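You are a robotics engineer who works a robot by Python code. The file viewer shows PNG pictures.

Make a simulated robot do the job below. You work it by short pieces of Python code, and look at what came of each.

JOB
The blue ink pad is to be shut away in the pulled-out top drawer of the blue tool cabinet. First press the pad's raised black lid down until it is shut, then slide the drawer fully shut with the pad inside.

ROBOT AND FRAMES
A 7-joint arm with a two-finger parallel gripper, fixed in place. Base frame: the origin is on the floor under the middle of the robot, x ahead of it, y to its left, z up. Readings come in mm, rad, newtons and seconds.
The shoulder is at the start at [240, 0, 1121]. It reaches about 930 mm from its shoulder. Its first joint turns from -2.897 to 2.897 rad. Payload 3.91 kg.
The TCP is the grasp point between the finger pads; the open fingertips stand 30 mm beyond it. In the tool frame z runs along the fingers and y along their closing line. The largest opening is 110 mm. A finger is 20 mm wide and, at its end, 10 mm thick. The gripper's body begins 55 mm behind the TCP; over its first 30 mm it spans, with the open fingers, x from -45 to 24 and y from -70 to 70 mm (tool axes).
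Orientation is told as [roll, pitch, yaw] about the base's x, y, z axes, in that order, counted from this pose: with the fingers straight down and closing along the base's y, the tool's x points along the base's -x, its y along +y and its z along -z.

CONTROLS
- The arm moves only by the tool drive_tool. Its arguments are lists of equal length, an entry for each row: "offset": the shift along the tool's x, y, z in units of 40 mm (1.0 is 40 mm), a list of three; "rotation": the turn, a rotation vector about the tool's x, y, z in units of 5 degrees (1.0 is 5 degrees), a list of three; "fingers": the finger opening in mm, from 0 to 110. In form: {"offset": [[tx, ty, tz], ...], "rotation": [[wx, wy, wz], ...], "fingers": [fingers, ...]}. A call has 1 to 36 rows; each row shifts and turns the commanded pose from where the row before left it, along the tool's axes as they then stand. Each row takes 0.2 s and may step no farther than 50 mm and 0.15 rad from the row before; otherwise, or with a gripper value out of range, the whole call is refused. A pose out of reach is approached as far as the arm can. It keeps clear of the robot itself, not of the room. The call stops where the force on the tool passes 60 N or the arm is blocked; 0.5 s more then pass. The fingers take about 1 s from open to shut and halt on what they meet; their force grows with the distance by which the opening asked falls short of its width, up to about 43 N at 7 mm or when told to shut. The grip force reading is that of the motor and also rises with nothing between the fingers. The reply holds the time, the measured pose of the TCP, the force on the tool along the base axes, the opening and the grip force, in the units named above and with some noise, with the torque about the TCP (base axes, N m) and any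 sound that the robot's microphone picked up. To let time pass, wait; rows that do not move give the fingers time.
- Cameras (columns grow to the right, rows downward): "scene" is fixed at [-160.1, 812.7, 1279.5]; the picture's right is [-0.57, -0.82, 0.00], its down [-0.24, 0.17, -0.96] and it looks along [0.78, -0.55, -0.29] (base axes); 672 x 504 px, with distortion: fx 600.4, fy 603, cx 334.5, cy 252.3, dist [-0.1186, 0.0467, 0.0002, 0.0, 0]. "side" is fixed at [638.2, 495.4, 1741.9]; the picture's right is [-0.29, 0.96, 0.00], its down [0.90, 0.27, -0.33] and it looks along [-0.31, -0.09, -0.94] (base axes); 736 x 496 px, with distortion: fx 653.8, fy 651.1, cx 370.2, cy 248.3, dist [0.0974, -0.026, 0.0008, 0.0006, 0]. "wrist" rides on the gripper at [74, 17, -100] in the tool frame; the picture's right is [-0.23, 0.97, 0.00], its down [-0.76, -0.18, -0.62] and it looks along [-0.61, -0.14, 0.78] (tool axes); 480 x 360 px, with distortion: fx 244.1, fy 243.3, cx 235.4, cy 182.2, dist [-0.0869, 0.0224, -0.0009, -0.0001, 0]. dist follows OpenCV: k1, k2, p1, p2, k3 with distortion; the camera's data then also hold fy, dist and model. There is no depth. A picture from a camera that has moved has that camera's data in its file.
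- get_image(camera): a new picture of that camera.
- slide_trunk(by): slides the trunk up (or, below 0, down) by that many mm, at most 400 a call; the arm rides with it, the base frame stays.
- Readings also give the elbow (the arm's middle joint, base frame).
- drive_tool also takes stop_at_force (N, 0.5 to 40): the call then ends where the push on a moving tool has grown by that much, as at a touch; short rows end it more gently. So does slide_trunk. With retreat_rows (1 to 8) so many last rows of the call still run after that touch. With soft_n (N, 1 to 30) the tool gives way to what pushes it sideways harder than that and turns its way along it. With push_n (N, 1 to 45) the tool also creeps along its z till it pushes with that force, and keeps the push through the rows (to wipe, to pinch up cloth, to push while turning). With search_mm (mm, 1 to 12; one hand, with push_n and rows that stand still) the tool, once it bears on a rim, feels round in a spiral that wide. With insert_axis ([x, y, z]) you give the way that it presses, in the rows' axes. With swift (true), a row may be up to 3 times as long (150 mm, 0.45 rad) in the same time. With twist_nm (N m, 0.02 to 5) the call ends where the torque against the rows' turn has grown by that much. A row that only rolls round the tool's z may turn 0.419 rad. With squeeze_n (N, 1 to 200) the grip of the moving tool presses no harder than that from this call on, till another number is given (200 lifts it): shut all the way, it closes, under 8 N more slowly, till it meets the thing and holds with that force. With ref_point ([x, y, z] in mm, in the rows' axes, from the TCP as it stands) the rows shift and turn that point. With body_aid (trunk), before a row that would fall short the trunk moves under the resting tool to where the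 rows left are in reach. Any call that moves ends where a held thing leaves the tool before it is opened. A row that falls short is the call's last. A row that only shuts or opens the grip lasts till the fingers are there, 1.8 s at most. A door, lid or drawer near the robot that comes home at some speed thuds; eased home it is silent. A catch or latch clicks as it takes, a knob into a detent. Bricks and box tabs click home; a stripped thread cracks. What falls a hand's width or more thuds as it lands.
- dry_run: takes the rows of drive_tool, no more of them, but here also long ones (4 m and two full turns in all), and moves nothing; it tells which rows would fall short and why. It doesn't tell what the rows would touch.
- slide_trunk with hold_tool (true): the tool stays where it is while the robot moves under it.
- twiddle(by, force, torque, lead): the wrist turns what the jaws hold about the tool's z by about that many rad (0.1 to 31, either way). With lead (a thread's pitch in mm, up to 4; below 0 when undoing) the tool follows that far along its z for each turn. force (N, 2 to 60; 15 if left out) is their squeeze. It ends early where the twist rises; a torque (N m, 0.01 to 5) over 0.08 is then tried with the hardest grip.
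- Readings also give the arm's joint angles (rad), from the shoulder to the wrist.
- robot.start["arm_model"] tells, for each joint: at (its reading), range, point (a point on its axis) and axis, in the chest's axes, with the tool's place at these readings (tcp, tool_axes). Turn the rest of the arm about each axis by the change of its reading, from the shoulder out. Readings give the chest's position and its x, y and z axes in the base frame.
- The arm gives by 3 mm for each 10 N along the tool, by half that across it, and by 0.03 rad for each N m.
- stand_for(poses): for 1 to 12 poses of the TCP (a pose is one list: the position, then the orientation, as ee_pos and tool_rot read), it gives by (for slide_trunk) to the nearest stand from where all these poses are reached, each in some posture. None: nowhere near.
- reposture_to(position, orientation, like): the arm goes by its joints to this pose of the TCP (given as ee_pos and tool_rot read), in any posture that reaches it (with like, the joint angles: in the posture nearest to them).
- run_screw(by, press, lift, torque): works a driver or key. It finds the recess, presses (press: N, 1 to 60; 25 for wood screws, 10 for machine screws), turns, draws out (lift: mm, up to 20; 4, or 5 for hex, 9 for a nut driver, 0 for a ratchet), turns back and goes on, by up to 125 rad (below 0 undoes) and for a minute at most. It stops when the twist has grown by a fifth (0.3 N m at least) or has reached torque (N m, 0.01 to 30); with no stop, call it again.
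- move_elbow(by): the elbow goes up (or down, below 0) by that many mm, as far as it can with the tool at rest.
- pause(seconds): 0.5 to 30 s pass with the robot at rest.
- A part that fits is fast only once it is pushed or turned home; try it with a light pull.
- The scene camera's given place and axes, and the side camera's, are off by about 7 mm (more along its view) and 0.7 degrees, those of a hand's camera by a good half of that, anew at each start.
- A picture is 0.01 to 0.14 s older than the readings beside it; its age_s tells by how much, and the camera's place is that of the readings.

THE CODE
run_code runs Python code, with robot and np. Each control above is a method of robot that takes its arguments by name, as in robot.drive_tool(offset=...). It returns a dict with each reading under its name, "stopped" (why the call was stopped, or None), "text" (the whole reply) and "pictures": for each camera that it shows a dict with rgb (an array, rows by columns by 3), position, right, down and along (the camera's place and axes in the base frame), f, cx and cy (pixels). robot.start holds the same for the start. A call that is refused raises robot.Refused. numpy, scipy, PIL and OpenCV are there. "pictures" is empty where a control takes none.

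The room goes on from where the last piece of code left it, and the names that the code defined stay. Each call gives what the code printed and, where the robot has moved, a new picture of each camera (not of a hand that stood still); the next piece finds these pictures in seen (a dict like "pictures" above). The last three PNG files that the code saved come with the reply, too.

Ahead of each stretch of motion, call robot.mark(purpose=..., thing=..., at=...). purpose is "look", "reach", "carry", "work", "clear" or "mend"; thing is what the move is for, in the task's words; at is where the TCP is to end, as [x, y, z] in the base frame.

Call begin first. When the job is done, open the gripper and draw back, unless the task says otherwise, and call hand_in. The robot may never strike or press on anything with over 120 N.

Request:
begin()

```text
The code runs in /workdir/runs/start0.
t: 0.0
ee_pos: [293.2, 282.2, 1130.7]
tool_rot: [-0.001, 0.001, 0.001]
ft_force: [-0.2, 0.5, 0.2]
torque: [0.01, 0.02, 0.01]
opening: 110.0
grip_force: 0.0
joint angles: [-0.058, 1.965, -1.021, 2.3, -0.913, 1.676, -0.637]
elbow: [561.6, 47.8, 1276.4]
trunk travel left (down, up): [-636.0, 47.0]
chest position: [141.3, -0.3, 1120.0]
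chest axes: [[1.0, -0.0002, 0.0], [0.0002, 1.0, 0.0], [0.0, 0.0, 1.0]]
at 0 s; pictures: scene, wrist, side
```

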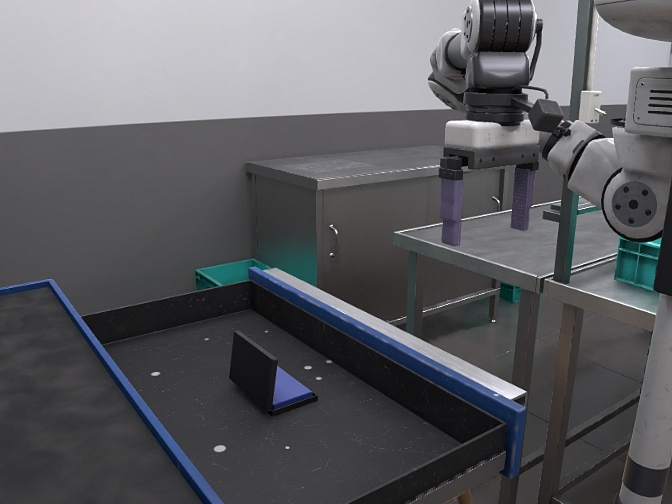

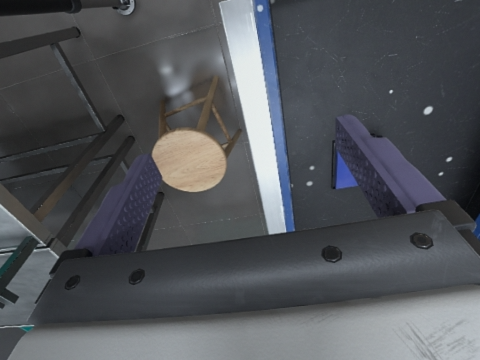

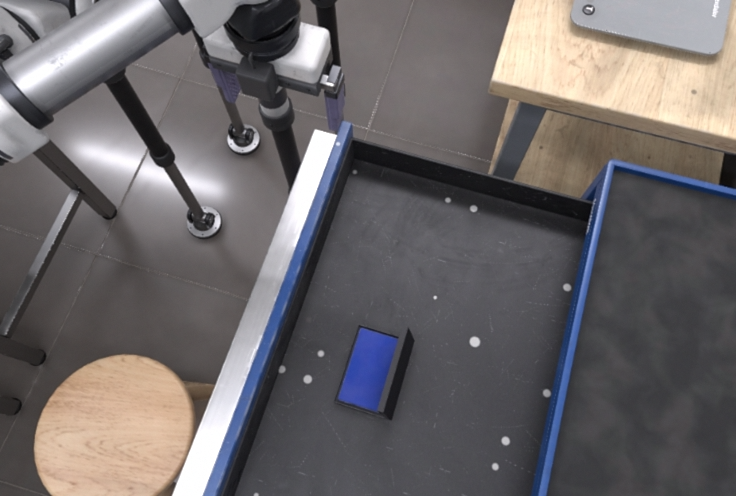

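```python
from PIL import Image
import cv2
S=robot.start
print(S.keys())
for k,v in S.items():
    if k!='pictures': print(k,v)
P=S['pictures']
for n,p in P.items():
    print(n,{k:v for k,v in p.items() if k!='rgb'})
    Image.fromarray(p['rgb']).save(f'{n}0.png')
def crop(p,box,s,name):
    im=Image.fromarray(p['rgb']).crop(box); im=im.resize((im.width*s,im.height*s),Image.BICUBIC); im.save(name)
crop(P['scene'],(210,310,340,430),8,'c1.png')
crop(P['side'],(315,310,435,430),8,'c2.png')
crop(P['wrist'],(300,100,420,220),8,'c3.png')
```

```text
dict_keys(['stopped', 'text', 't', 'ee_pos', 'tool_rot', 'ft_force', 'torque', 'opening', 'grip_force', 'joint angles', 'elbow', 'trunk travel left (down, up)', 'chest position', 'chest axes', 'pictures', 'arm_model'])
stopped None
text t: 0.0
ee_pos: [293.2, 282.2, 1130.7]
tool_rot: [-0.001, 0.001, 0.001]
ft_force: [-0.2, 0.5, 0.2]
torque: [0.01, 0.02, 0.01]
opening: 110.0
grip_force: 0.0
joint angles: [-0.058, 1.965, -1.021, 2.3, -0.913, 1.676, -0.637]
elbow: [561.6, 47.8, 1276.4]
trunk travel left (down, up): [-636.0, 47.0]
chest position: [141.3, -0.3, 1120.0]
chest axes: [[1.0, -0.0002, 0.0], [0.0002, 1.0, 0.0], [0.0, 0.0, 1.0]]
t 0.0
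ee_pos [293.2, 282.2, 1130.7]
tool_rot [-0.001, 0.001, 0.001]
ft_force [-0.2, 0.5, 0.2]
torque [0.01, 0.02, 0.01]
opening 110.0
grip_force 0.0
joint angles [-0.058, 1.965, -1.021, 2.3, -0.913, 1.676, -0.637]
elbow [561.6, 47.8, 1276.4]
trunk travel left (down, up) [-636.0, 47.0]
chest position [141.3, -0.3, 1120.0]
chest axes [[1.0, -0.0002, 0.0], [0.0002, 1.0, 0.0], [0.0, 0.0, 1.0]]
arm_model {'at': [-0.05742, 1.96542, -1.02137, 2.29982, -0.91333, 1.67482, -0.63635], 'range': [[-2.86234, 2.86234], [-1.15192, 2.16421], [-2.56563, 2.56563], [0.03491, 2.56563], [-2.86234, 2.86234], [-2.00713, 2.00713], [-3.00197, 3.00197]], 'point': [[100.0, 0.0, 100.0], [100.0, 0.0, 0.0], [199.5, 5.7, 41.5], [423.0, 48.7, 155.4], [349.2, 138.0, 188.8], [153.4, 282.7, 214.1], [153.4, 282.7, 144.1]], 'axis': [[0.0, 0.0, -1.0], [0.0575, -0.9983, 0.0], [0.9216, 0.053, 0.3845], [-0.2974, -0.5401, 0.7873], [-0.7999, 0.5911, 0.1034], [-0.5943, -0.8042, 0.0], [0.0004, -0.0003, -1.0]], 'slides': [False, False, False, False, False, False, False], 'tcp': [153.5, 282.6, 9.1], 'tool_axes': [[-1.0, 0.0001, -0.0004], [0.0001, 1.0, -0.0003], [0.0004, -0.0003, -1.0]]}
scene {'position': array([-160.1,  812.7, 1279.5]), 'right': array([-0.5748, -0.8183,  0.    ]), 'down': array([-0.2385,  0.1675, -0.9566]), 'along': array([ 0.7827, -0.5499, -0.2914]), 'f': 600.4, 'cx': 334.5, 'cy': 252.3, 'fy': 603.0, 'dist': array([-0.1186,  0.0467,  0.0002,  0.    ,  0.    ]), 'model': 'radial', 'age_s': 0.041}
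wrist {'position': array([ 218. ,  299.3, 1229.2]), 'right': array([ 2.274e-01,  9.738e-01, -8.000e-04]), 'down': array([ 0.7623, -0.1775,  0.6224]), 'along': array([ 0.606 , -0.1421, -0.7827]), 'f': 244.1, 'cx': 235.4, 'cy': 182.2, 'fy': 243.3, 'dist': array([-0.0869,  0.0224, -0.0009, -0.0001,  0.    ]), 'model': 'radial', 'age_s': 0.036}
side {'position': array([ 638.2,  495.4, 1741.9]), 'right': array([-0.2888,  0.9574,  0.    ]), 'down': array([ 0.9046,  0.2728, -0.3274]), 'along': array([-0.3134, -0.0945, -0.9449]), 'f': 653.8, 'cx': 370.2, 'cy': 248.3, 'fy': 651.1, 'dist': array([ 0.0974, -0.026 ,  0.0008,  0.0006,  0.    ]), 'model': 'radial', 'age_s': 0.026}
at 0 s; pictures: c1.png, c2.png, c3.png
```

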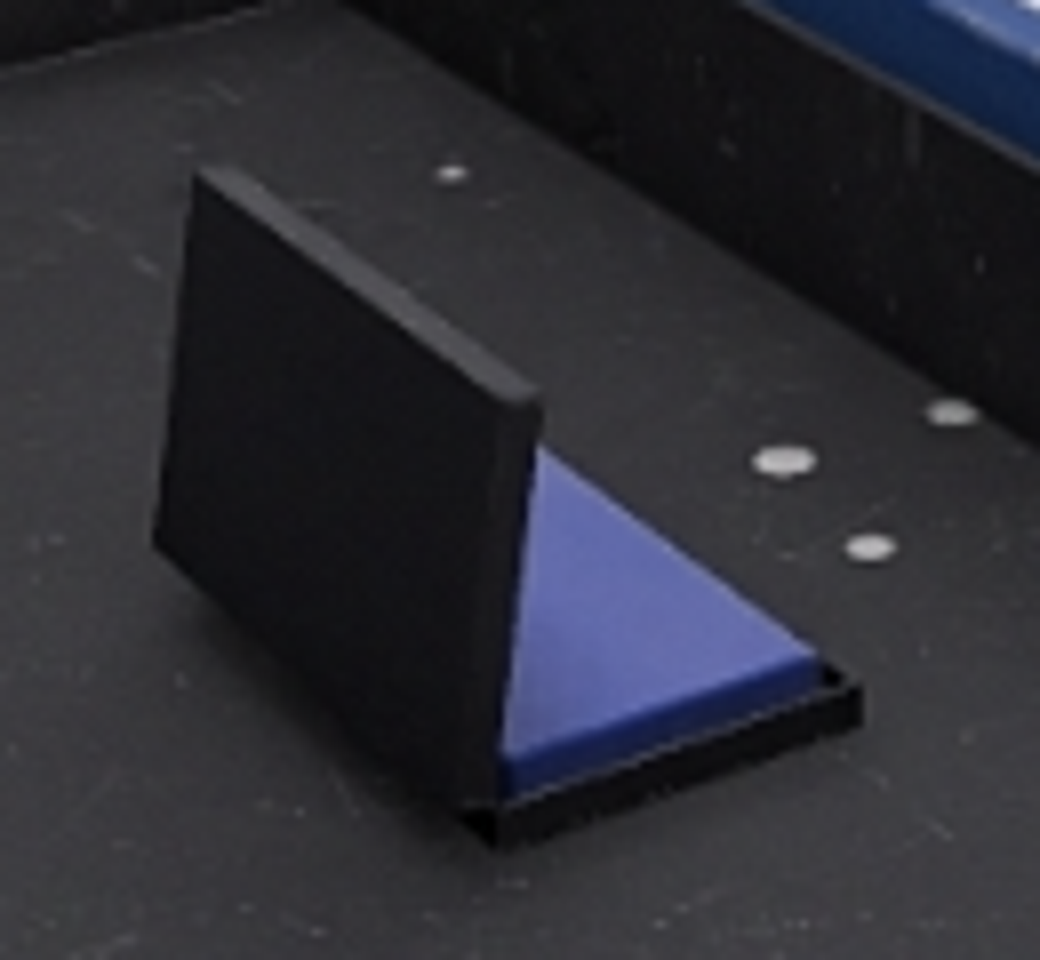

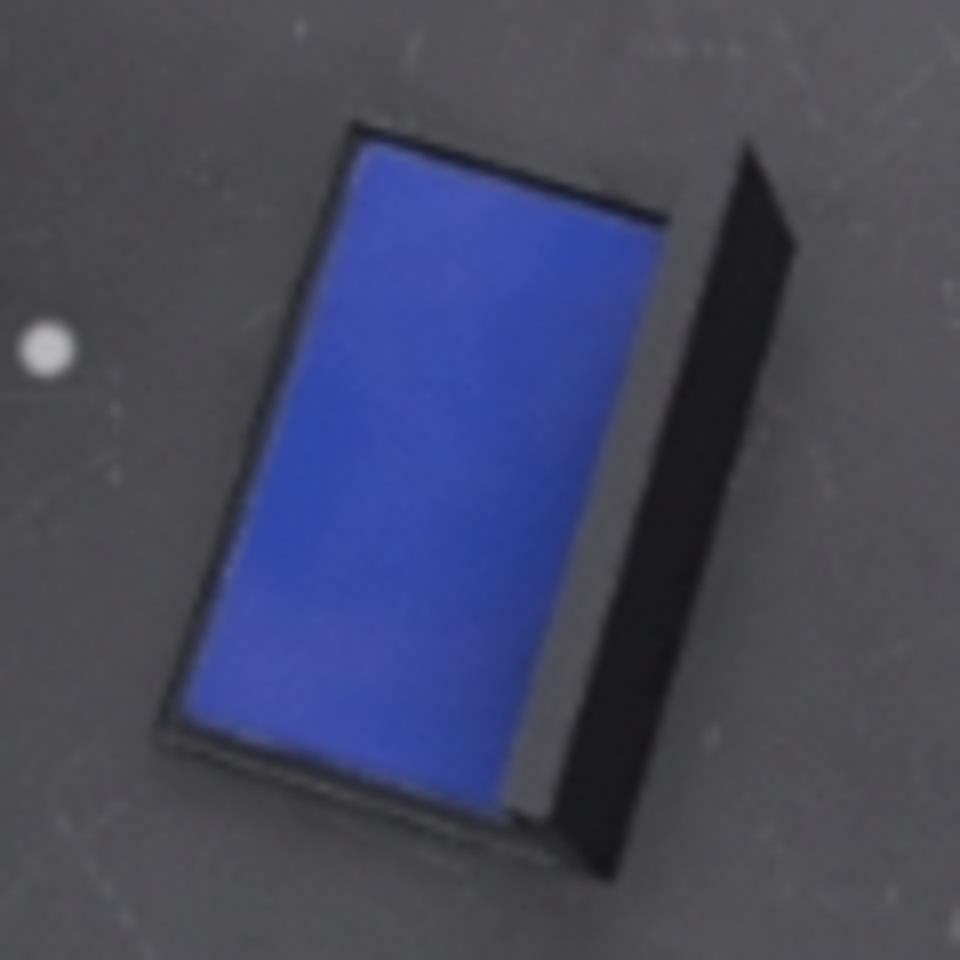

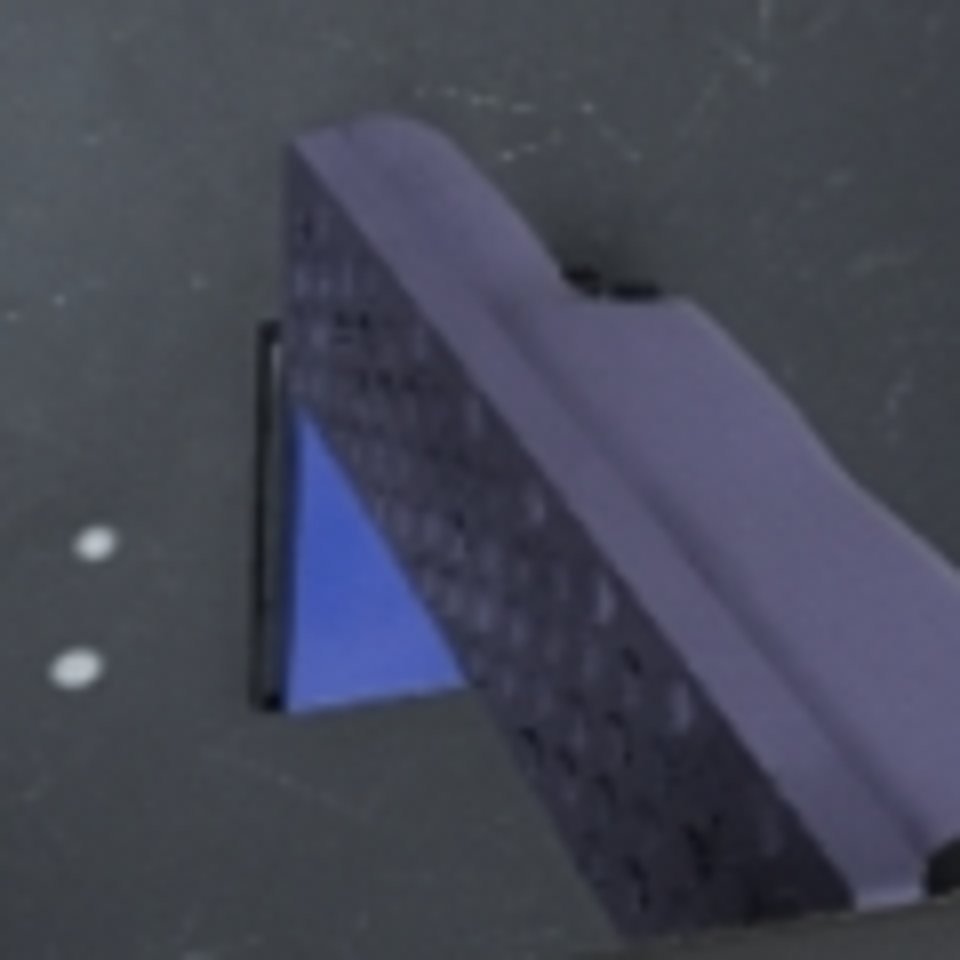

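```python
def ray(p,uv):
    K=np.array([[p['f'],0,p['cx']],[0,p.get('fy',p['f']),p['cy']],[0,0,1]])
    x=cv2.undistortPointsIter(np.array([[uv]],float),K,np.array(p['dist'],float),None,None,(3,100,1e-9))[0,0]
    d=np.array(p['right'])*x[0]+np.array(p['down'])*x[1]+np.array(p['along'])
    return np.array(p['position'],float),d/np.linalg.norm(d)
def proj(p,X):
    X=np.atleast_2d(np.array(X,float))-p['position']
    c=np.stack([X@p['right'],X@p['down'],X@p['along']],1)
    K=np.array([[p['f'],0,p['cx']],[0,p.get('fy',p['f']),p['cy']],[0,0,1]])
    return cv2.projectPoints(c,np.zeros(3),np.zeros(3),K,np.array(p['dist'],float))[0][:,0]
def tri(obs):
    A=np.zeros((3,3));b=np.zeros(3);rs=[]
    for p,uv in obs:
        o,d=ray(p,uv);M=np.eye(3)-np.outer(d,d);A+=M;b+=M@o;rs.append((o,M))
    X=np.linalg.solve(A,b)
    return X,[round(float(np.linalg.norm(M@(X-o))),1) for o,M in rs]
def onz(p,uv,z):
    o,d=ray(p,uv);return o+d*(z-o[2])/d[2]
np.set_printoptions(precision=1,suppress=True)
def cropg(p,box,s,name,g=0.6):
    a=(255*(p['rgb']/255.)**g).astype(np.uint8)
    im=Image.fromarray(a).crop(box); im=im.resize((im.width*s,im.height*s),Image.BICUBIC); im.save(name)
cropg(P['scene'],(0,240,340,504),4,'c1.png')
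cropg(P['scene'],(330,300,560,504),5,'c2.png')
cropg(P['side'],(280,100,660,330),4,'c3.png')
from scipy import ndimage as ni
def spots(p,guess,r=7):
    g=p['rgb'].astype(float).mean(2);out=[]
    for u,v in guess:
        w=g[v-r:v+r+1,u-r:u+r+1];bg=np.median(w);m=np.clip(w-bg-0.3*(w.max()-bg),0,None)
        c=ni.center_of_mass(m);out.append((round(u-r+c[1],2),round(v-r+c[0],2)))
    return out
print(spots(P['scene'],[(155,373),(219,448),(287,447),(308,367),(319,378),(329,361),(266,331),(206,339)]))
print(spots(P['side'],[(505,441),(474,341),(435,297),(307,379),(321,353),(282,369),(495,466),(546,393),(567,287),(448,200),(473,209)]))
print(spots(P['wrist'],[(427,110),(391,91),(309,183),(312,167),(449,159),(441,173)]))
```

```text
[(np.float64(155.12), np.float64(373.36)), (np.float64(219.37), np.float64(448.13)), (np.float64(286.97), np.float64(447.16)), (np.float64(307.5), np.float64(367.15)), (np.float64(318.29), np.float64(377.96)), (np.float64(328.46), np.float64(361.25)), (np.float64(266.02), np.float64(331.06)), (np.float64(206.37), np.float64(338.7))]
[(np.float64(505.16), np.float64(440.45)), (np.float64(474.37), np.float64(341.36)), (np.float64(434.75), np.float64(297.03)), (np.float64(307.29), np.float64(378.83)), (np.float64(320.44), np.float64(353.21)), (np.float64(281.85), np.float64(369.09)), (np.float64(494.82), np.float64(466.19)), (np.float64(546.21), np.float64(392.64)), (np.float64(566.39), np.float64(286.93)), (np.float64(447.43), np.float64(199.87)), (np.float64(473.12), np.float64(208.62))]
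[(np.float64(427.71), np.float64(109.95)), (np.float64(390.6), np.float64(91.07)), (np.float64(309.12), np.float64(183.11)), (np.float64(311.51), np.float64(167.48)), (np.float64(448.71), np.float64(158.88)), (np.float64(440.47), np.float64(173.39))]
at 0 s; pictures: c1.png, c2.png, c3.png
```

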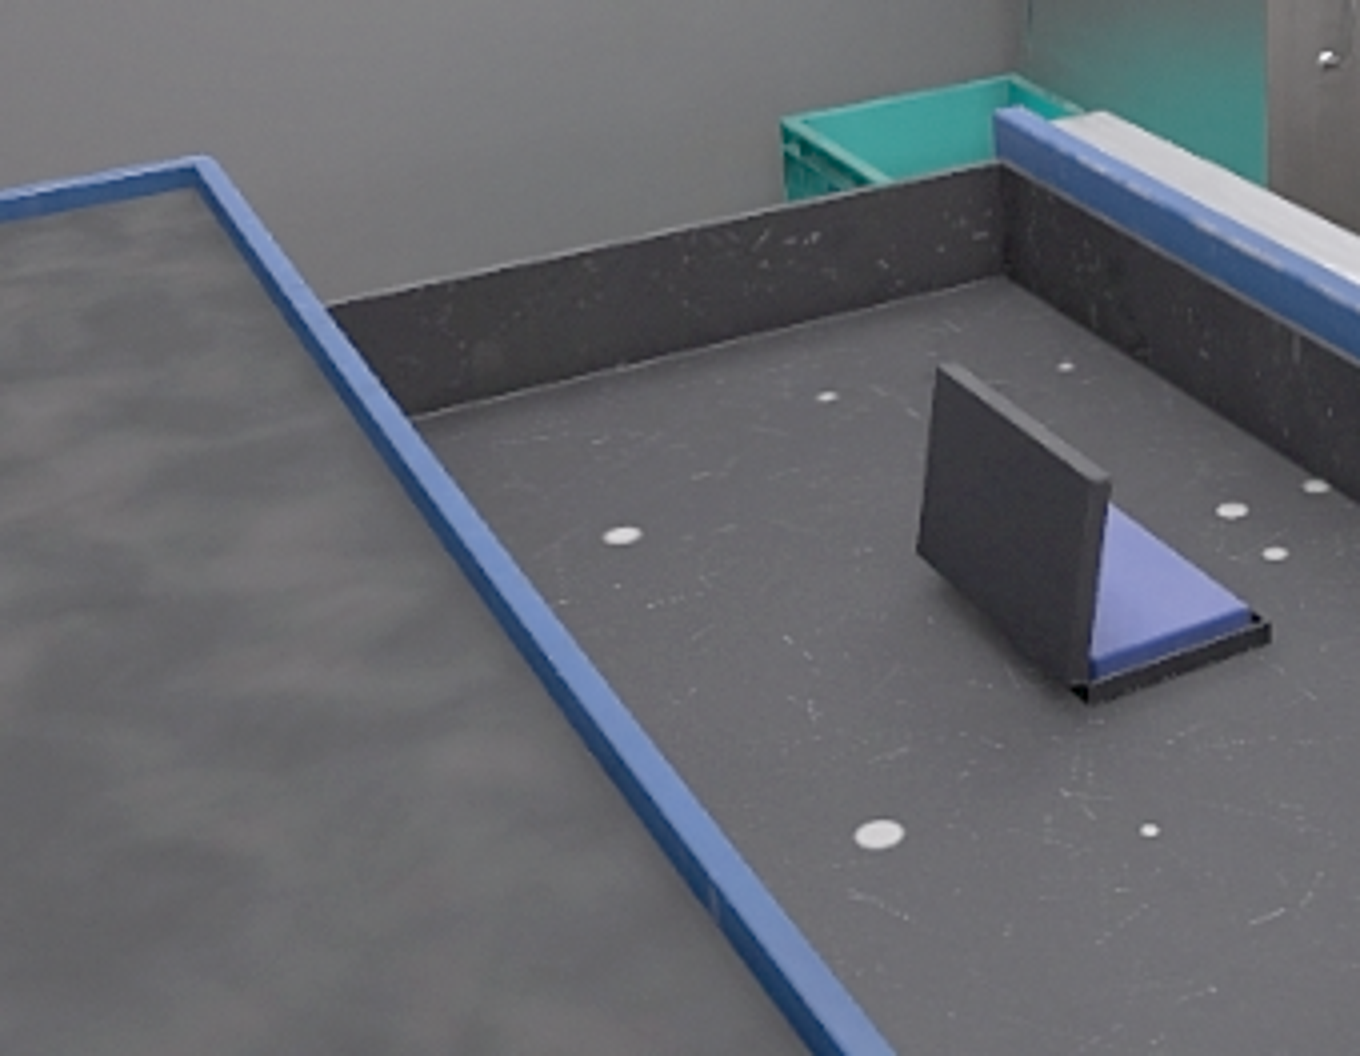

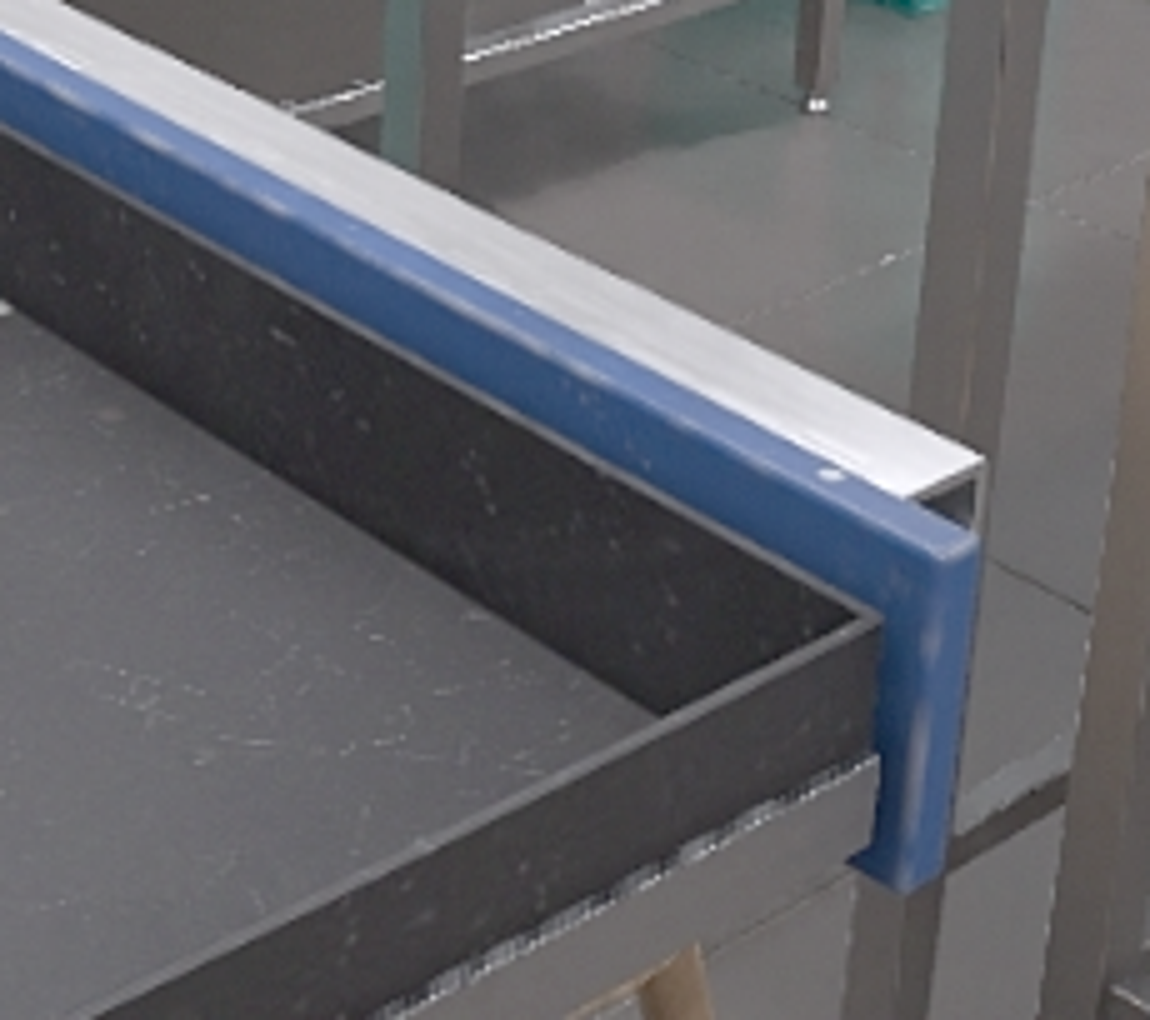

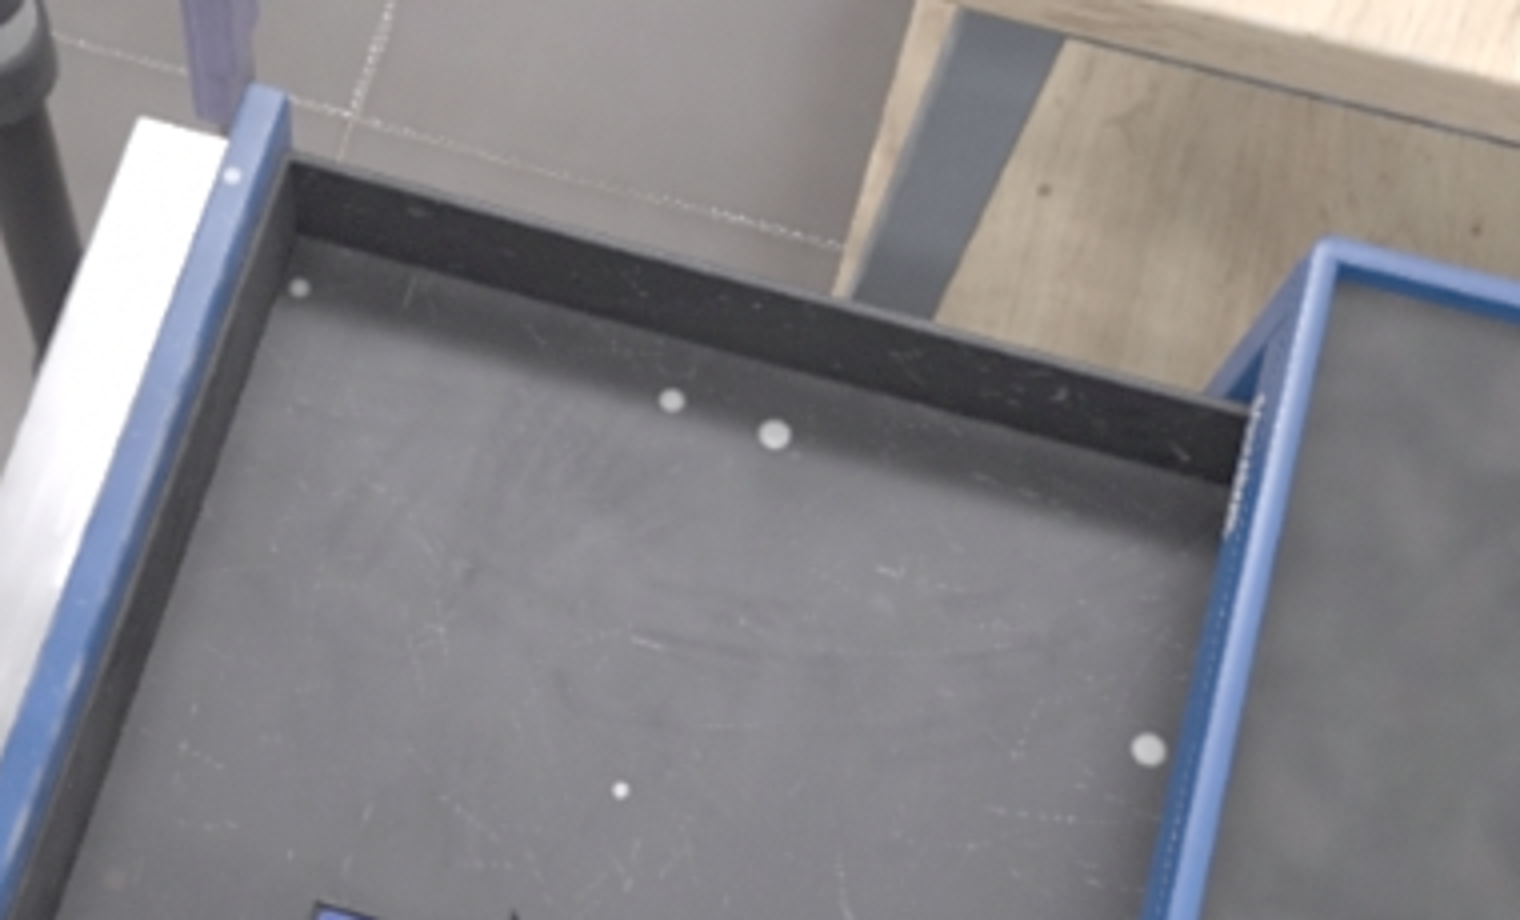

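```python
sc,sd,wr=P['scene'],P['side'],P['wrist']
print(spots(wr,[(260,8)],3),spots(sd,[(338,143)],2))
M={'A':{'scene':(219.37,448.13),'side':(474.37,341.36),'wrist':(427.71,109.95)},
'B':{'scene':(286.97,447.16),'side':(434.75,297.03),'wrist':(390.6,91.07)},
'C':{'scene':(307.5,367.15),'side':(307.29,378.83),'wrist':(309.12,183.11)},
'D':{'scene':(318.29,377.96),'side':(320.44,353.21),'wrist':(311.51,167.48)},
'E1':{'scene':(155.12,373.36),'side':(505.16,440.45),'wrist':(448.71,158.88)},
'E2':{'scene':(155.12,373.36),'side':(494.82,466.19),'wrist':(440.47,173.39)},
'F':{'scene':(328.46,361.25),'side':(281.85,369.09)},
'G':{'scene':(330+832/5-.5,300+474/5-.5),'side':(280+232/4-.5,100+176/4-.5),'wrist':(260,8)},
'Hc':{'scene':(330+985/5-.5,300+458/5-.5),'side':(280+141/4-.5,100+116/4-.5)},
}
a=lambda u,v:(210+u/8-.5,310+v/8-.5)
b=lambda u,v:(315+u/8-.5,310+v/8-.5)
c=lambda u,v:(300+u/8-.5,100+v/8-.5)
M.update({'lid_top_near_out':{'scene':a(503,405),'side':b(749,140)},
'lid_top_far_out':{'scene':a(196,170),'side':b(551,820)},
'lid_top_far_in':{'scene':a(230,163),'side':b(505,808)},
'lid_bot_far_out':{'scene':a(153,545),'side':b(615,883)},
'lid_bot_near_out':{'scene':a(457,812),'side':b(797,245)},
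'base_near_front_top':{'scene':a(864,685),'side':b(353,120),'wrist':c(260,323)},
'ink_near_front':{'scene':a(820,655),'side':b(366,143)},
})
for k,o in M.items(): print(k,*tri([(P[n],uv) for n,uv in o.items()]))
```

```text
[(np.float64(259.55), np.float64(7.88))] [(np.float64(337.61), np.float64(143.4))]
A [429.4 578.  847.8] [8.0, 4.1, 5.2]
B [383.8 509.9 847.7] [7.8, 4.3, 4.7]
C [544.6 374.5 846.2] [5.7, 4.0, 4.7]
D [506.5 380.5 846.4] [6.1, 4.1, 4.6]
E1 [537.5 623.4 893.4] [20.5, 22.3, 19.6]
E2 [569.6 618.6 884. ] [21.2, 23.0, 13.0]
F [540.  337.2 843.2] [4.0, 4.0]
G [229.7 321.1 926.1] [6.8, 4.5, 3.3]
Hc [213.3 282.7 923.2] [5.1, 5.1]
lid_top_near_out [452.5 485.6 925.3] [5.2, 5.2]
lid_top_far_out [562.2 485.4 925.5] [4.6, 4.6]
lid_top_far_in [562.5 478.4 925. ] [4.5, 4.5]
lid_bot_far_out [562.4 497.9 854.7] [4.4, 4.4]
lid_bot_near_out [451.9 497.6 855.3] [5.5, 5.5]
base_near_front_top [453.1 417.9 852.8] [6.0, 5.8, 1.9]
ink_near_front [456.8 422.9 857.4] [4.8, 4.8]
at 0 s; pictures: none, as the robot has not moved
```

```python
cropg(sc,(425,140,555,260),8,'c1.png',.8)
cropg(sd,(195,30,365,150),7,'c2.png',.8)
cropg(wr,(0,0,480,360),3,'c3.png',.7)
T=np.array(S['ee_pos'])
for sy in(1,-1):
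  for dy in (55,65):
    for dx in(-10,10):
        X=T+[dx,sy*dy,-30]
        print(X,(proj(sc,X)[0]+.5-[425,140])*8,(proj(sd,X)[0]+.5-[195,30])*7,(proj(wr,X)[0]+.5)*3)
for uv in [(505.16,440.45),(494.82,466.19),(546.21,392.64),(566.39,286.93),(447.43,199.87),(473.12,208.62),(281.85,369.09),(354.3,171.3)]:
    X=onz(sd,uv,847);print(uv,X,proj(sc,X),proj(wr,X))
```

```text
[ 283.2  337.2 1100.7] [251.7 798.3] [922.8 566.7] [984.4 351. ]
[ 303.2  337.2 1100.7] [148.8 766.7] [883.8 673. ] [985.  441.3]
[ 283.2  347.2 1100.7] [200.7 809.6] [982.6 582.7] [1038.   340.5]
[ 303.2  347.2 1100.7] [ 97.9 777.5] [944.1 689.3] [1034.4  432. ]
[ 283.2  227.2 1100.7] [757.4 685.8] [270.6 389.7] [441.7 464.2]
[ 303.2  227.2 1100.7] [653.8 659.2] [226.7 493.6] [480.9 538.1]
[ 283.2  217.2 1100.7] [798.7 676.6] [211.7 373.6] [398.9 473.6]
[ 303.2  217.2 1100.7] [695.2 650.4] [167.4 477.3] [440.5 546. ]
(505.16, 440.45) [544.7 650.3 847. ] [[126.2 420.2]] [[449.2 155.8]]
(494.82, 466.19) [579.3 644.4 847. ] [[122.8 407.1]] [[441.2 170.4]]
(546.21, 392.64) [469.1 689.  847. ] [[113.2 459.7]] [[484.5 116.2]]
(566.39, 286.93) [316.9 686.7 847. ] [[160. 538.]] [[530.8  11.5]]
(447.43, 199.87) [235.2 493.6 847. ] [[367.2 509.4]] [[390.4 -25.3]]
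(473.12, 208.62) [237.9 533.3 847. ] [[334.3 523.4]] [[423.3 -30.9]]
(281.85, 369.09) [542.4 341.5 847. ] [[322.9 359.8]] [[292.5 183.1]]
(354.3, 171.3) [230.1 347.3 847. ] [[468.6 461.1]] [[274.1  -1.7]]
at 0 s; pictures: c1.png, c2.png, c3.png
```

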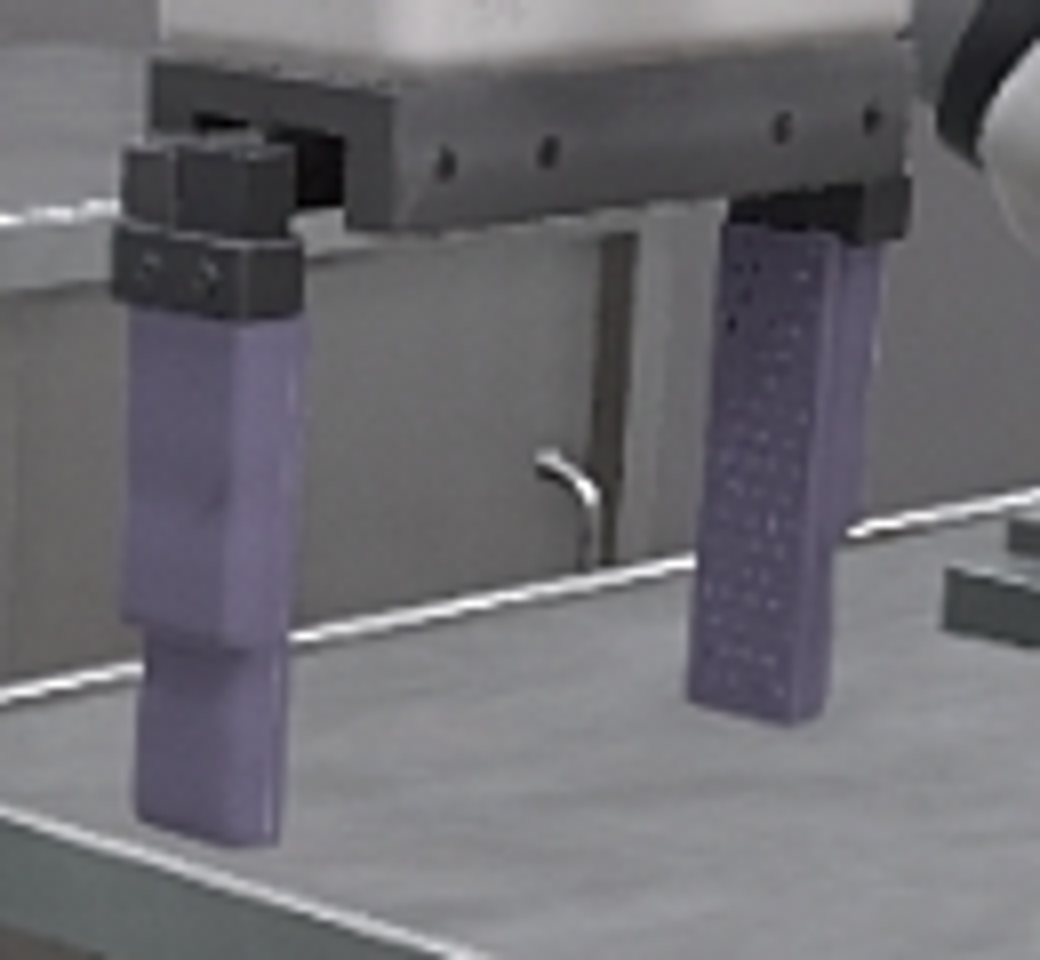

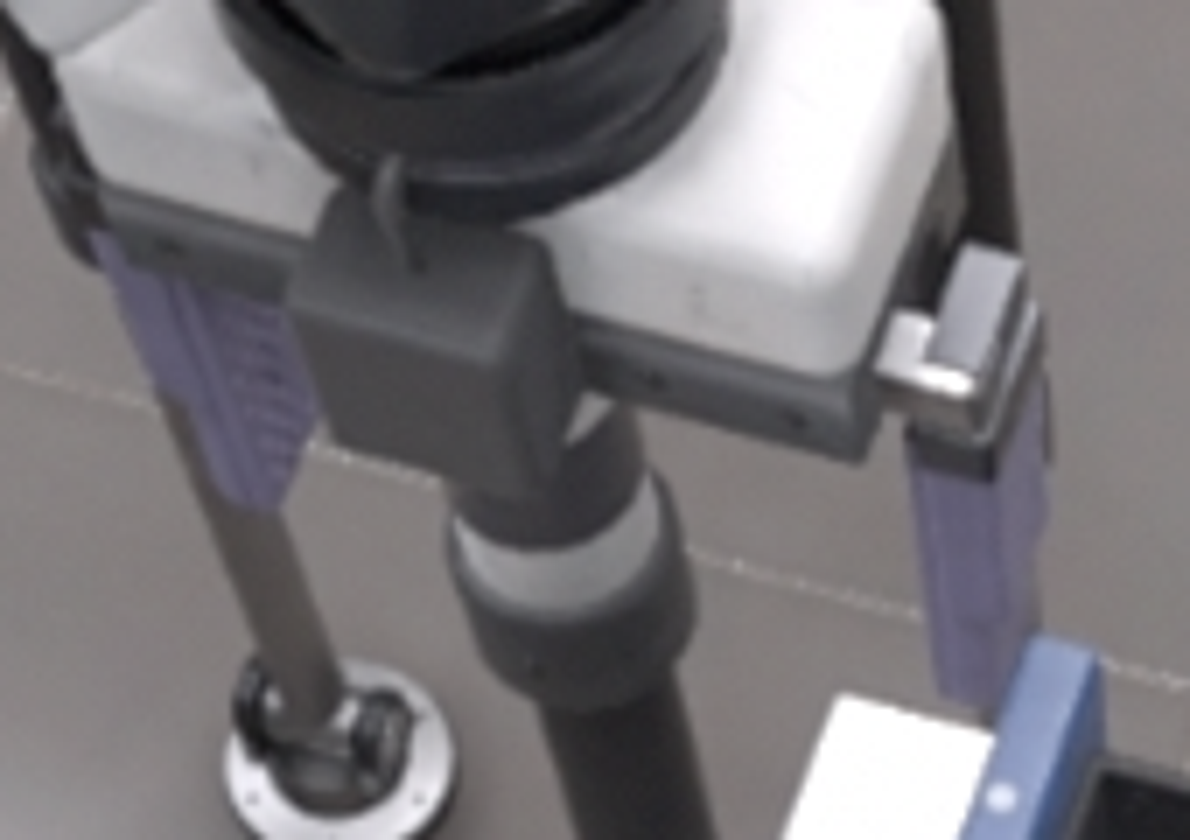

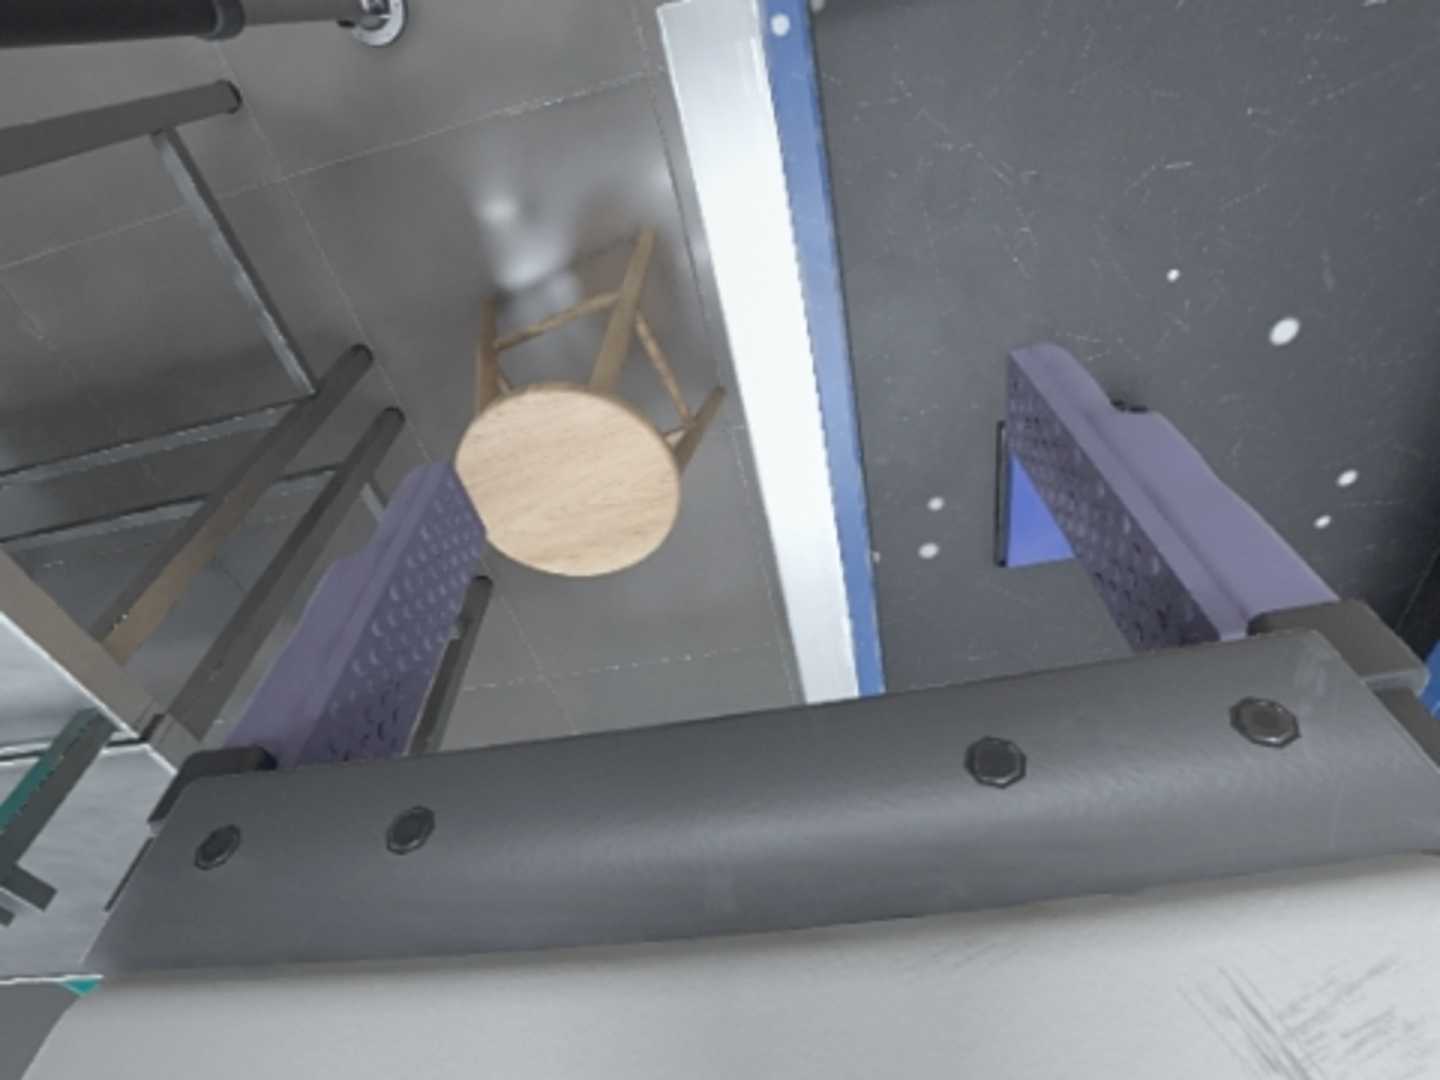

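```python
from scipy.optimize import least_squares
from scipy.spatial.transform import Rotation as Rot
M['E1'].pop('scene');M['E2'].pop('scene')
M['G'].update(side=(337.61,143.4),wrist=(259.55,7.88))
M['Hc']['wrist']=(657/3-.5,8/3-.5)
M['ink_far_front']={'side':b(183,717),'wrist':c(288,714)}
fa=lambda u,v:(425+u/8-.5,140+v/8-.5); fb=lambda u,v:(195+u/7-.5,30+v/7-.5); fc=lambda u,v:(u/3-.5,v/3-.5)
K0=[('scene',(283.2,337.2),fa(281,843)),('scene',(303.2,347.2),fa(131,814)),('scene',(283.2,227.2),fa(793,727)),('scene',(303.2,227.2),fa(687,700)),
('side',(303.2,337.2),fb(938,692)),('side',(303.2,227.2),fb(278,513)),('side',(303.2,217.2),fb(220,497)),
('wrist',(283.2,337.2),fc(1008,352)),('wrist',(283.2,227.2),fc(453,461)),('wrist',(303.2,227.2),fc(490,540))]
names=['scene','side','wrist'];keys=list(M)
def adj(p,x):
    q=dict(p);R=Rot.from_rotvec(x[3:6]).as_matrix()
    q['position']=p['position']+x[:3]
    for k in('right','down','along'):q[k]=R@p[k]
    return q
X0=np.array([tri([(P[n],uv) for n,uv in M[k].items()])[0] for k in keys])
fl=[keys.index(k) for k in ['A','B','C','D','E1','E2','F']]
def res(x):
    C={n:adj(P[n],x[6*i:6*i+6]) for i,n in enumerate(names)};X=x[18:].reshape(-1,3);r=[]
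    for i,n in enumerate(names):
        s=.6 if n=='wrist' else 1
        r+=list(x[6*i:6*i+3]/(6*s))+list(x[6*i+3:6*i+6]/(.009*s))
    for j,k in enumerate(keys):
        for n,uv in M[k].items(): r+=list((proj(C[n],X[j])[0]-uv)/(.3 if len(k)<3 and k!='Hc' else .7))
    for n,xy,uv in K0: r+=list((proj(C[n],[*xy,1100.7])[0]-uv)/(1.2 if n!='wrist' else 2))
    r+=list((X[fl,2]-X[fl,2].mean())/.5)
    return np.array(r)
sol=least_squares(res,np.r_[np.zeros(18),X0.ravel()],x_scale='jac')
print(sol.cost,len(sol.fun))
for i,n in enumerate(names):print(n,sol.x[6*i:6*i+3],np.degrees(sol.x[6*i+3:6*i+6]).round(2).tolist())
CX={n:sol.x[6*i:6*i+6] for i,n in enumerate(names)}
C={n:adj(P[n],CX[n]) for n in names}
cov=np.linalg.inv(sol.jac.T@sol.jac);sg=np.sqrt(np.diag(cov))[18:].reshape(-1,3)
for k,X,s in zip(keys,sol.x[18:].reshape(-1,3),sg):print(k,X,s)
```

```text
14.237579216154732 127
scene [ 9.6  4.1 -0.4] [-0.31, -0.26, -0.4]
side [ 0.2 -3.7  0.4] [-0.26, 0.13, 0.32]
wrist [ 0.  -3.1 -2.2] [-0.3, -0.11, 0.44]
A [429.  572.7 852.2] [1.7 1.7 1.8]
B [384.4 504.7 852.3] [1.4 1.4 1.8]
C [544.2 370.8 852. ] [1.7 1.3 1.9]
D [506.5 376.6 852.1] [1.6 1.2 1.8]
E1 [542.6 641.  852.3] [2.1 2.2 1.9]
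E2 [577.1 635.3 852.2] [2.2 2.2 1.9]
F [541.9 333.7 852.1] [1.7 1.3 1.9]
G [232.7 316.2 931.6] [0.8 0.8 1.3]
Hc [218.9 277.2 928.8] [0.9 0.9 1.5]
lid_top_near_out [454.7 481.6 932.6] [1.6 1.5 1.7]
lid_top_far_out [563.1 481.6 933.4] [1.9 1.6 1.9]
lid_top_far_in [563.4 474.6 932.9] [1.9 1.6 1.9]
lid_bot_far_out [563.1 493.7 863.4] [2.  1.7 2.2]
lid_bot_near_out [453.9 493.3 863.4] [1.7 1.6 2. ]
base_near_front_top [453.7 413.7 858.6] [1.6 1.3 2. ]
ink_near_front [459.2 418.9 865.5] [1.6 1.4 2. ]
ink_far_front [558.8 418.8 865.1] [1.9 1.6 2.6]
at 0 s; pictures: none, as the robot has not moved
```

```python
def onax(p,uv,ax,v):
    o,d=ray(p,uv);return o+d*(v-o[ax])/d[ax]
cs,cd,cw=C['scene'],C['side'],C['wrist']
for n,uv in dict(base_back_bot=(497,848),base_back_top=(497,808),base_front_bot=(864,722),base_front_top=(864,685),lid_bot_out=(457,812),lid_top_out=(503,405),lid_top_in=(543,395),lid_bot_in=(495,803)).items():
    print(n,onax(cs,a(*uv),0,454))
s2=lambda u,v:(330+u/5-.5,300+v/5-.5); d3=lambda u,v:(280+u/4-.5,100+v/4-.5); s1=lambda u,v:(u/4-.5,240+v/4-.5)
print('front corner in',*tri([(cs,s2(938,560)),(cd,d3(290,95))]))
print('front corner out',*tri([(cs,s2(978,538)),(cd,d3(252,84))]))
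print('front bottom',onax(cs,s2(903,893),0,207),onax(cs,s2(944,873),0,207))
print('handle far',onz(cs,s1(1103,112),929),'front far',onz(cs,s1(995,112),931.6),onz(cs,s1(1022,106),931.6))
print('handle edge side',onz(cd,(172.5,495),929),onz(cd,(244,306),929), onz(cw,fc(806,702),929), onz(cw,fc(731,350),929))
for z in (960,980,990,1000,1010):
    print(z,'cab corner side',onz(cd,d3(1318,240),z),onz(cd,(535,495),z),'scene',onz(cs,s1(212,157),z),onz(cs,s1(895,1050),z))
cropg(sd,(520,140,660,300),7,'c1.png',.7)
```

```text
base_back_bot [454.  485.7 854. ]
base_back_top [454.  485.4 861.4]
base_front_bot [454.  413.4 853.1]
base_front_top [454.  413.4 860.3]
lid_bot_out [454.  492.8 863.2]
lid_top_out [454.  481.6 933. ]
lid_top_in [454.  474.3 932.6]
lid_bot_in [454.  485.8 862.4]
front corner in [195.6 325.1 930.1] [0.6, 0.6]
front corner out [195.6 311.1 930.6] [0.5, 0.5]
front bottom [207.  305.7 827.3] [207.  290.2 825.9]
handle far [791. 282. 929.] front far [813.2 327.6 931.6] [814.  312.8 931.6]
handle edge side [720.1 276.9 929. ] [488.8 274.2 929. ] [585.4 275.4 929. ] [345.7 276.1 929. ]
960 cab corner side [167.3 670.9 960. ] [600.  666.3 960. ] scene [867.9 664.2 960. ] [214.7 663.2 960. ]
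980 cab corner side [179.4 666.3 980. ] [601.  661.8 980. ] scene [804.1 673.8 980. ] [191.8 672.8 980. ]
990 cab corner side [185.4 664.  990. ] [601.5 659.6 990. ] scene [772.1 678.6 990. ] [180.4 677.6 990. ]
1000 cab corner side [ 191.4  661.7 1000. ] [ 602.   657.4 1000. ] scene [ 740.2  683.3 1000. ] [ 168.9  682.4 1000. ]
1010 cab corner side [ 197.4  659.4 1010. ] [ 602.5  655.1 1010. ] scene [ 708.3  688.1 1010. ] [ 157.5  687.2 1010. ]
at 0 s; pictures: c1.png
```

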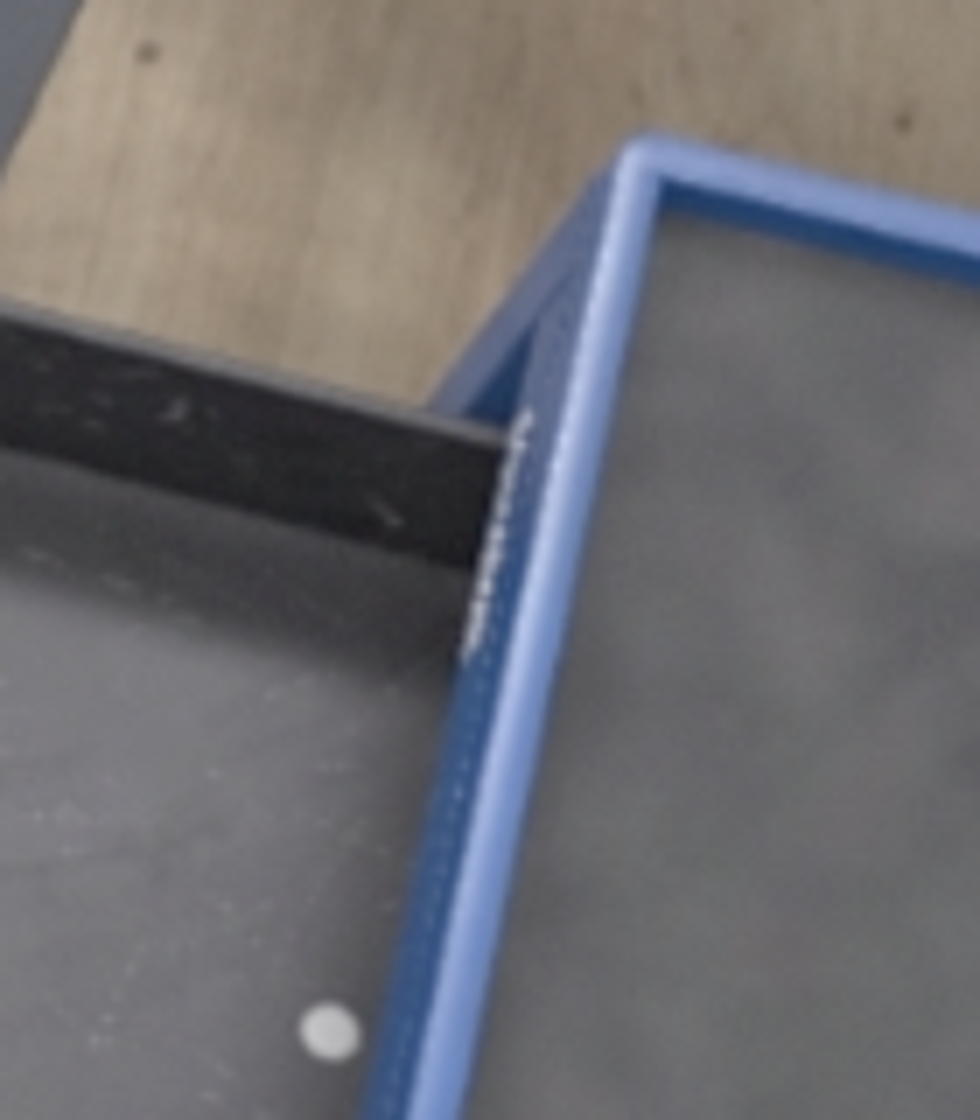

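```python
R0=np.diag([-1.,1,-1])
def Rof(rpy): return Rot.from_euler('xyz',rpy).as_matrix()@R0
def rows(p0,pts,f,R=R0):
    pts=np.array(pts,float);d=np.diff(np.vstack([p0,pts]),axis=0)
    f=[f]*len(pts) if np.isscalar(f) else list(f)
    return dict(offset=(d@R/40).tolist(),rotation=[[0,0,0]]*len(pts),fingers=[float(x) for x in f])
def bez(Ps,n,ease=True):
    Ps=np.array(Ps,float);t=np.linspace(0,1,400)[:,None]
    B=(1-t)**3*Ps[0]+3*t*(1-t)**2*Ps[1]+3*t*t*(1-t)*Ps[2]+t**3*Ps[3]
    s=np.r_[0,np.cumsum(np.linalg.norm(np.diff(B,axis=0),axis=1))]
    u=np.arange(1,n+1)/n
    if ease:u=u*u*(3-2*u)
    return np.stack([np.interp(u*s[-1],s,B[:,i]) for i in range(3)],1)
p0=np.array(S['ee_pos'])
path1=bez([p0,(400,400,1095),(508.5,520,1060),(508.5,506,955)],16)
print(path1,np.linalg.norm(np.diff(path1,axis=0),axis=1).max())
def lidpt(th,r,hy=485.6,hz=861,t=7.5):
    th=np.radians(th);return [508.5,hy-r*np.cos(th)+t*np.sin(th)+10,hz+r*np.sin(th)+t*np.cos(th)+30]
allp=list(path1[1::2])+[lidpt(81,63),lidpt(45,59),lidpt(0,56),(508,430,990),(505,250,990),(505,250,938),(505,450,938),(505,625,938)]
print(robot.dry_run(**rows(p0,allp,0))['text'])
```

```text
[[ 296.   285.3 1129.8]
 [ 304.   294.2 1127.1]
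 [ 316.5  307.9 1122.9]
 [ 332.6  325.7 1117.4]
 [ 351.7  346.7 1110.6]
 [ 372.9  370.  1102.5]
 [ 395.5  394.7 1093. ]
 [ 418.7  419.7 1081.8]
 [ 441.4  444.1 1068.5]
 [ 462.8  466.5 1052.5]
 [ 481.3  485.2 1033.6]
 [ 495.5  498.6 1012. ]
 [ 504.   505.5  990. ]
 [ 507.6  507.1  971.5]
 [ 508.4  506.5  959.3]
 [ 508.5  506.   955. ]] 35.91996277867517
every row is in reach
at 0 s; pictures: scene, wrist, side
```

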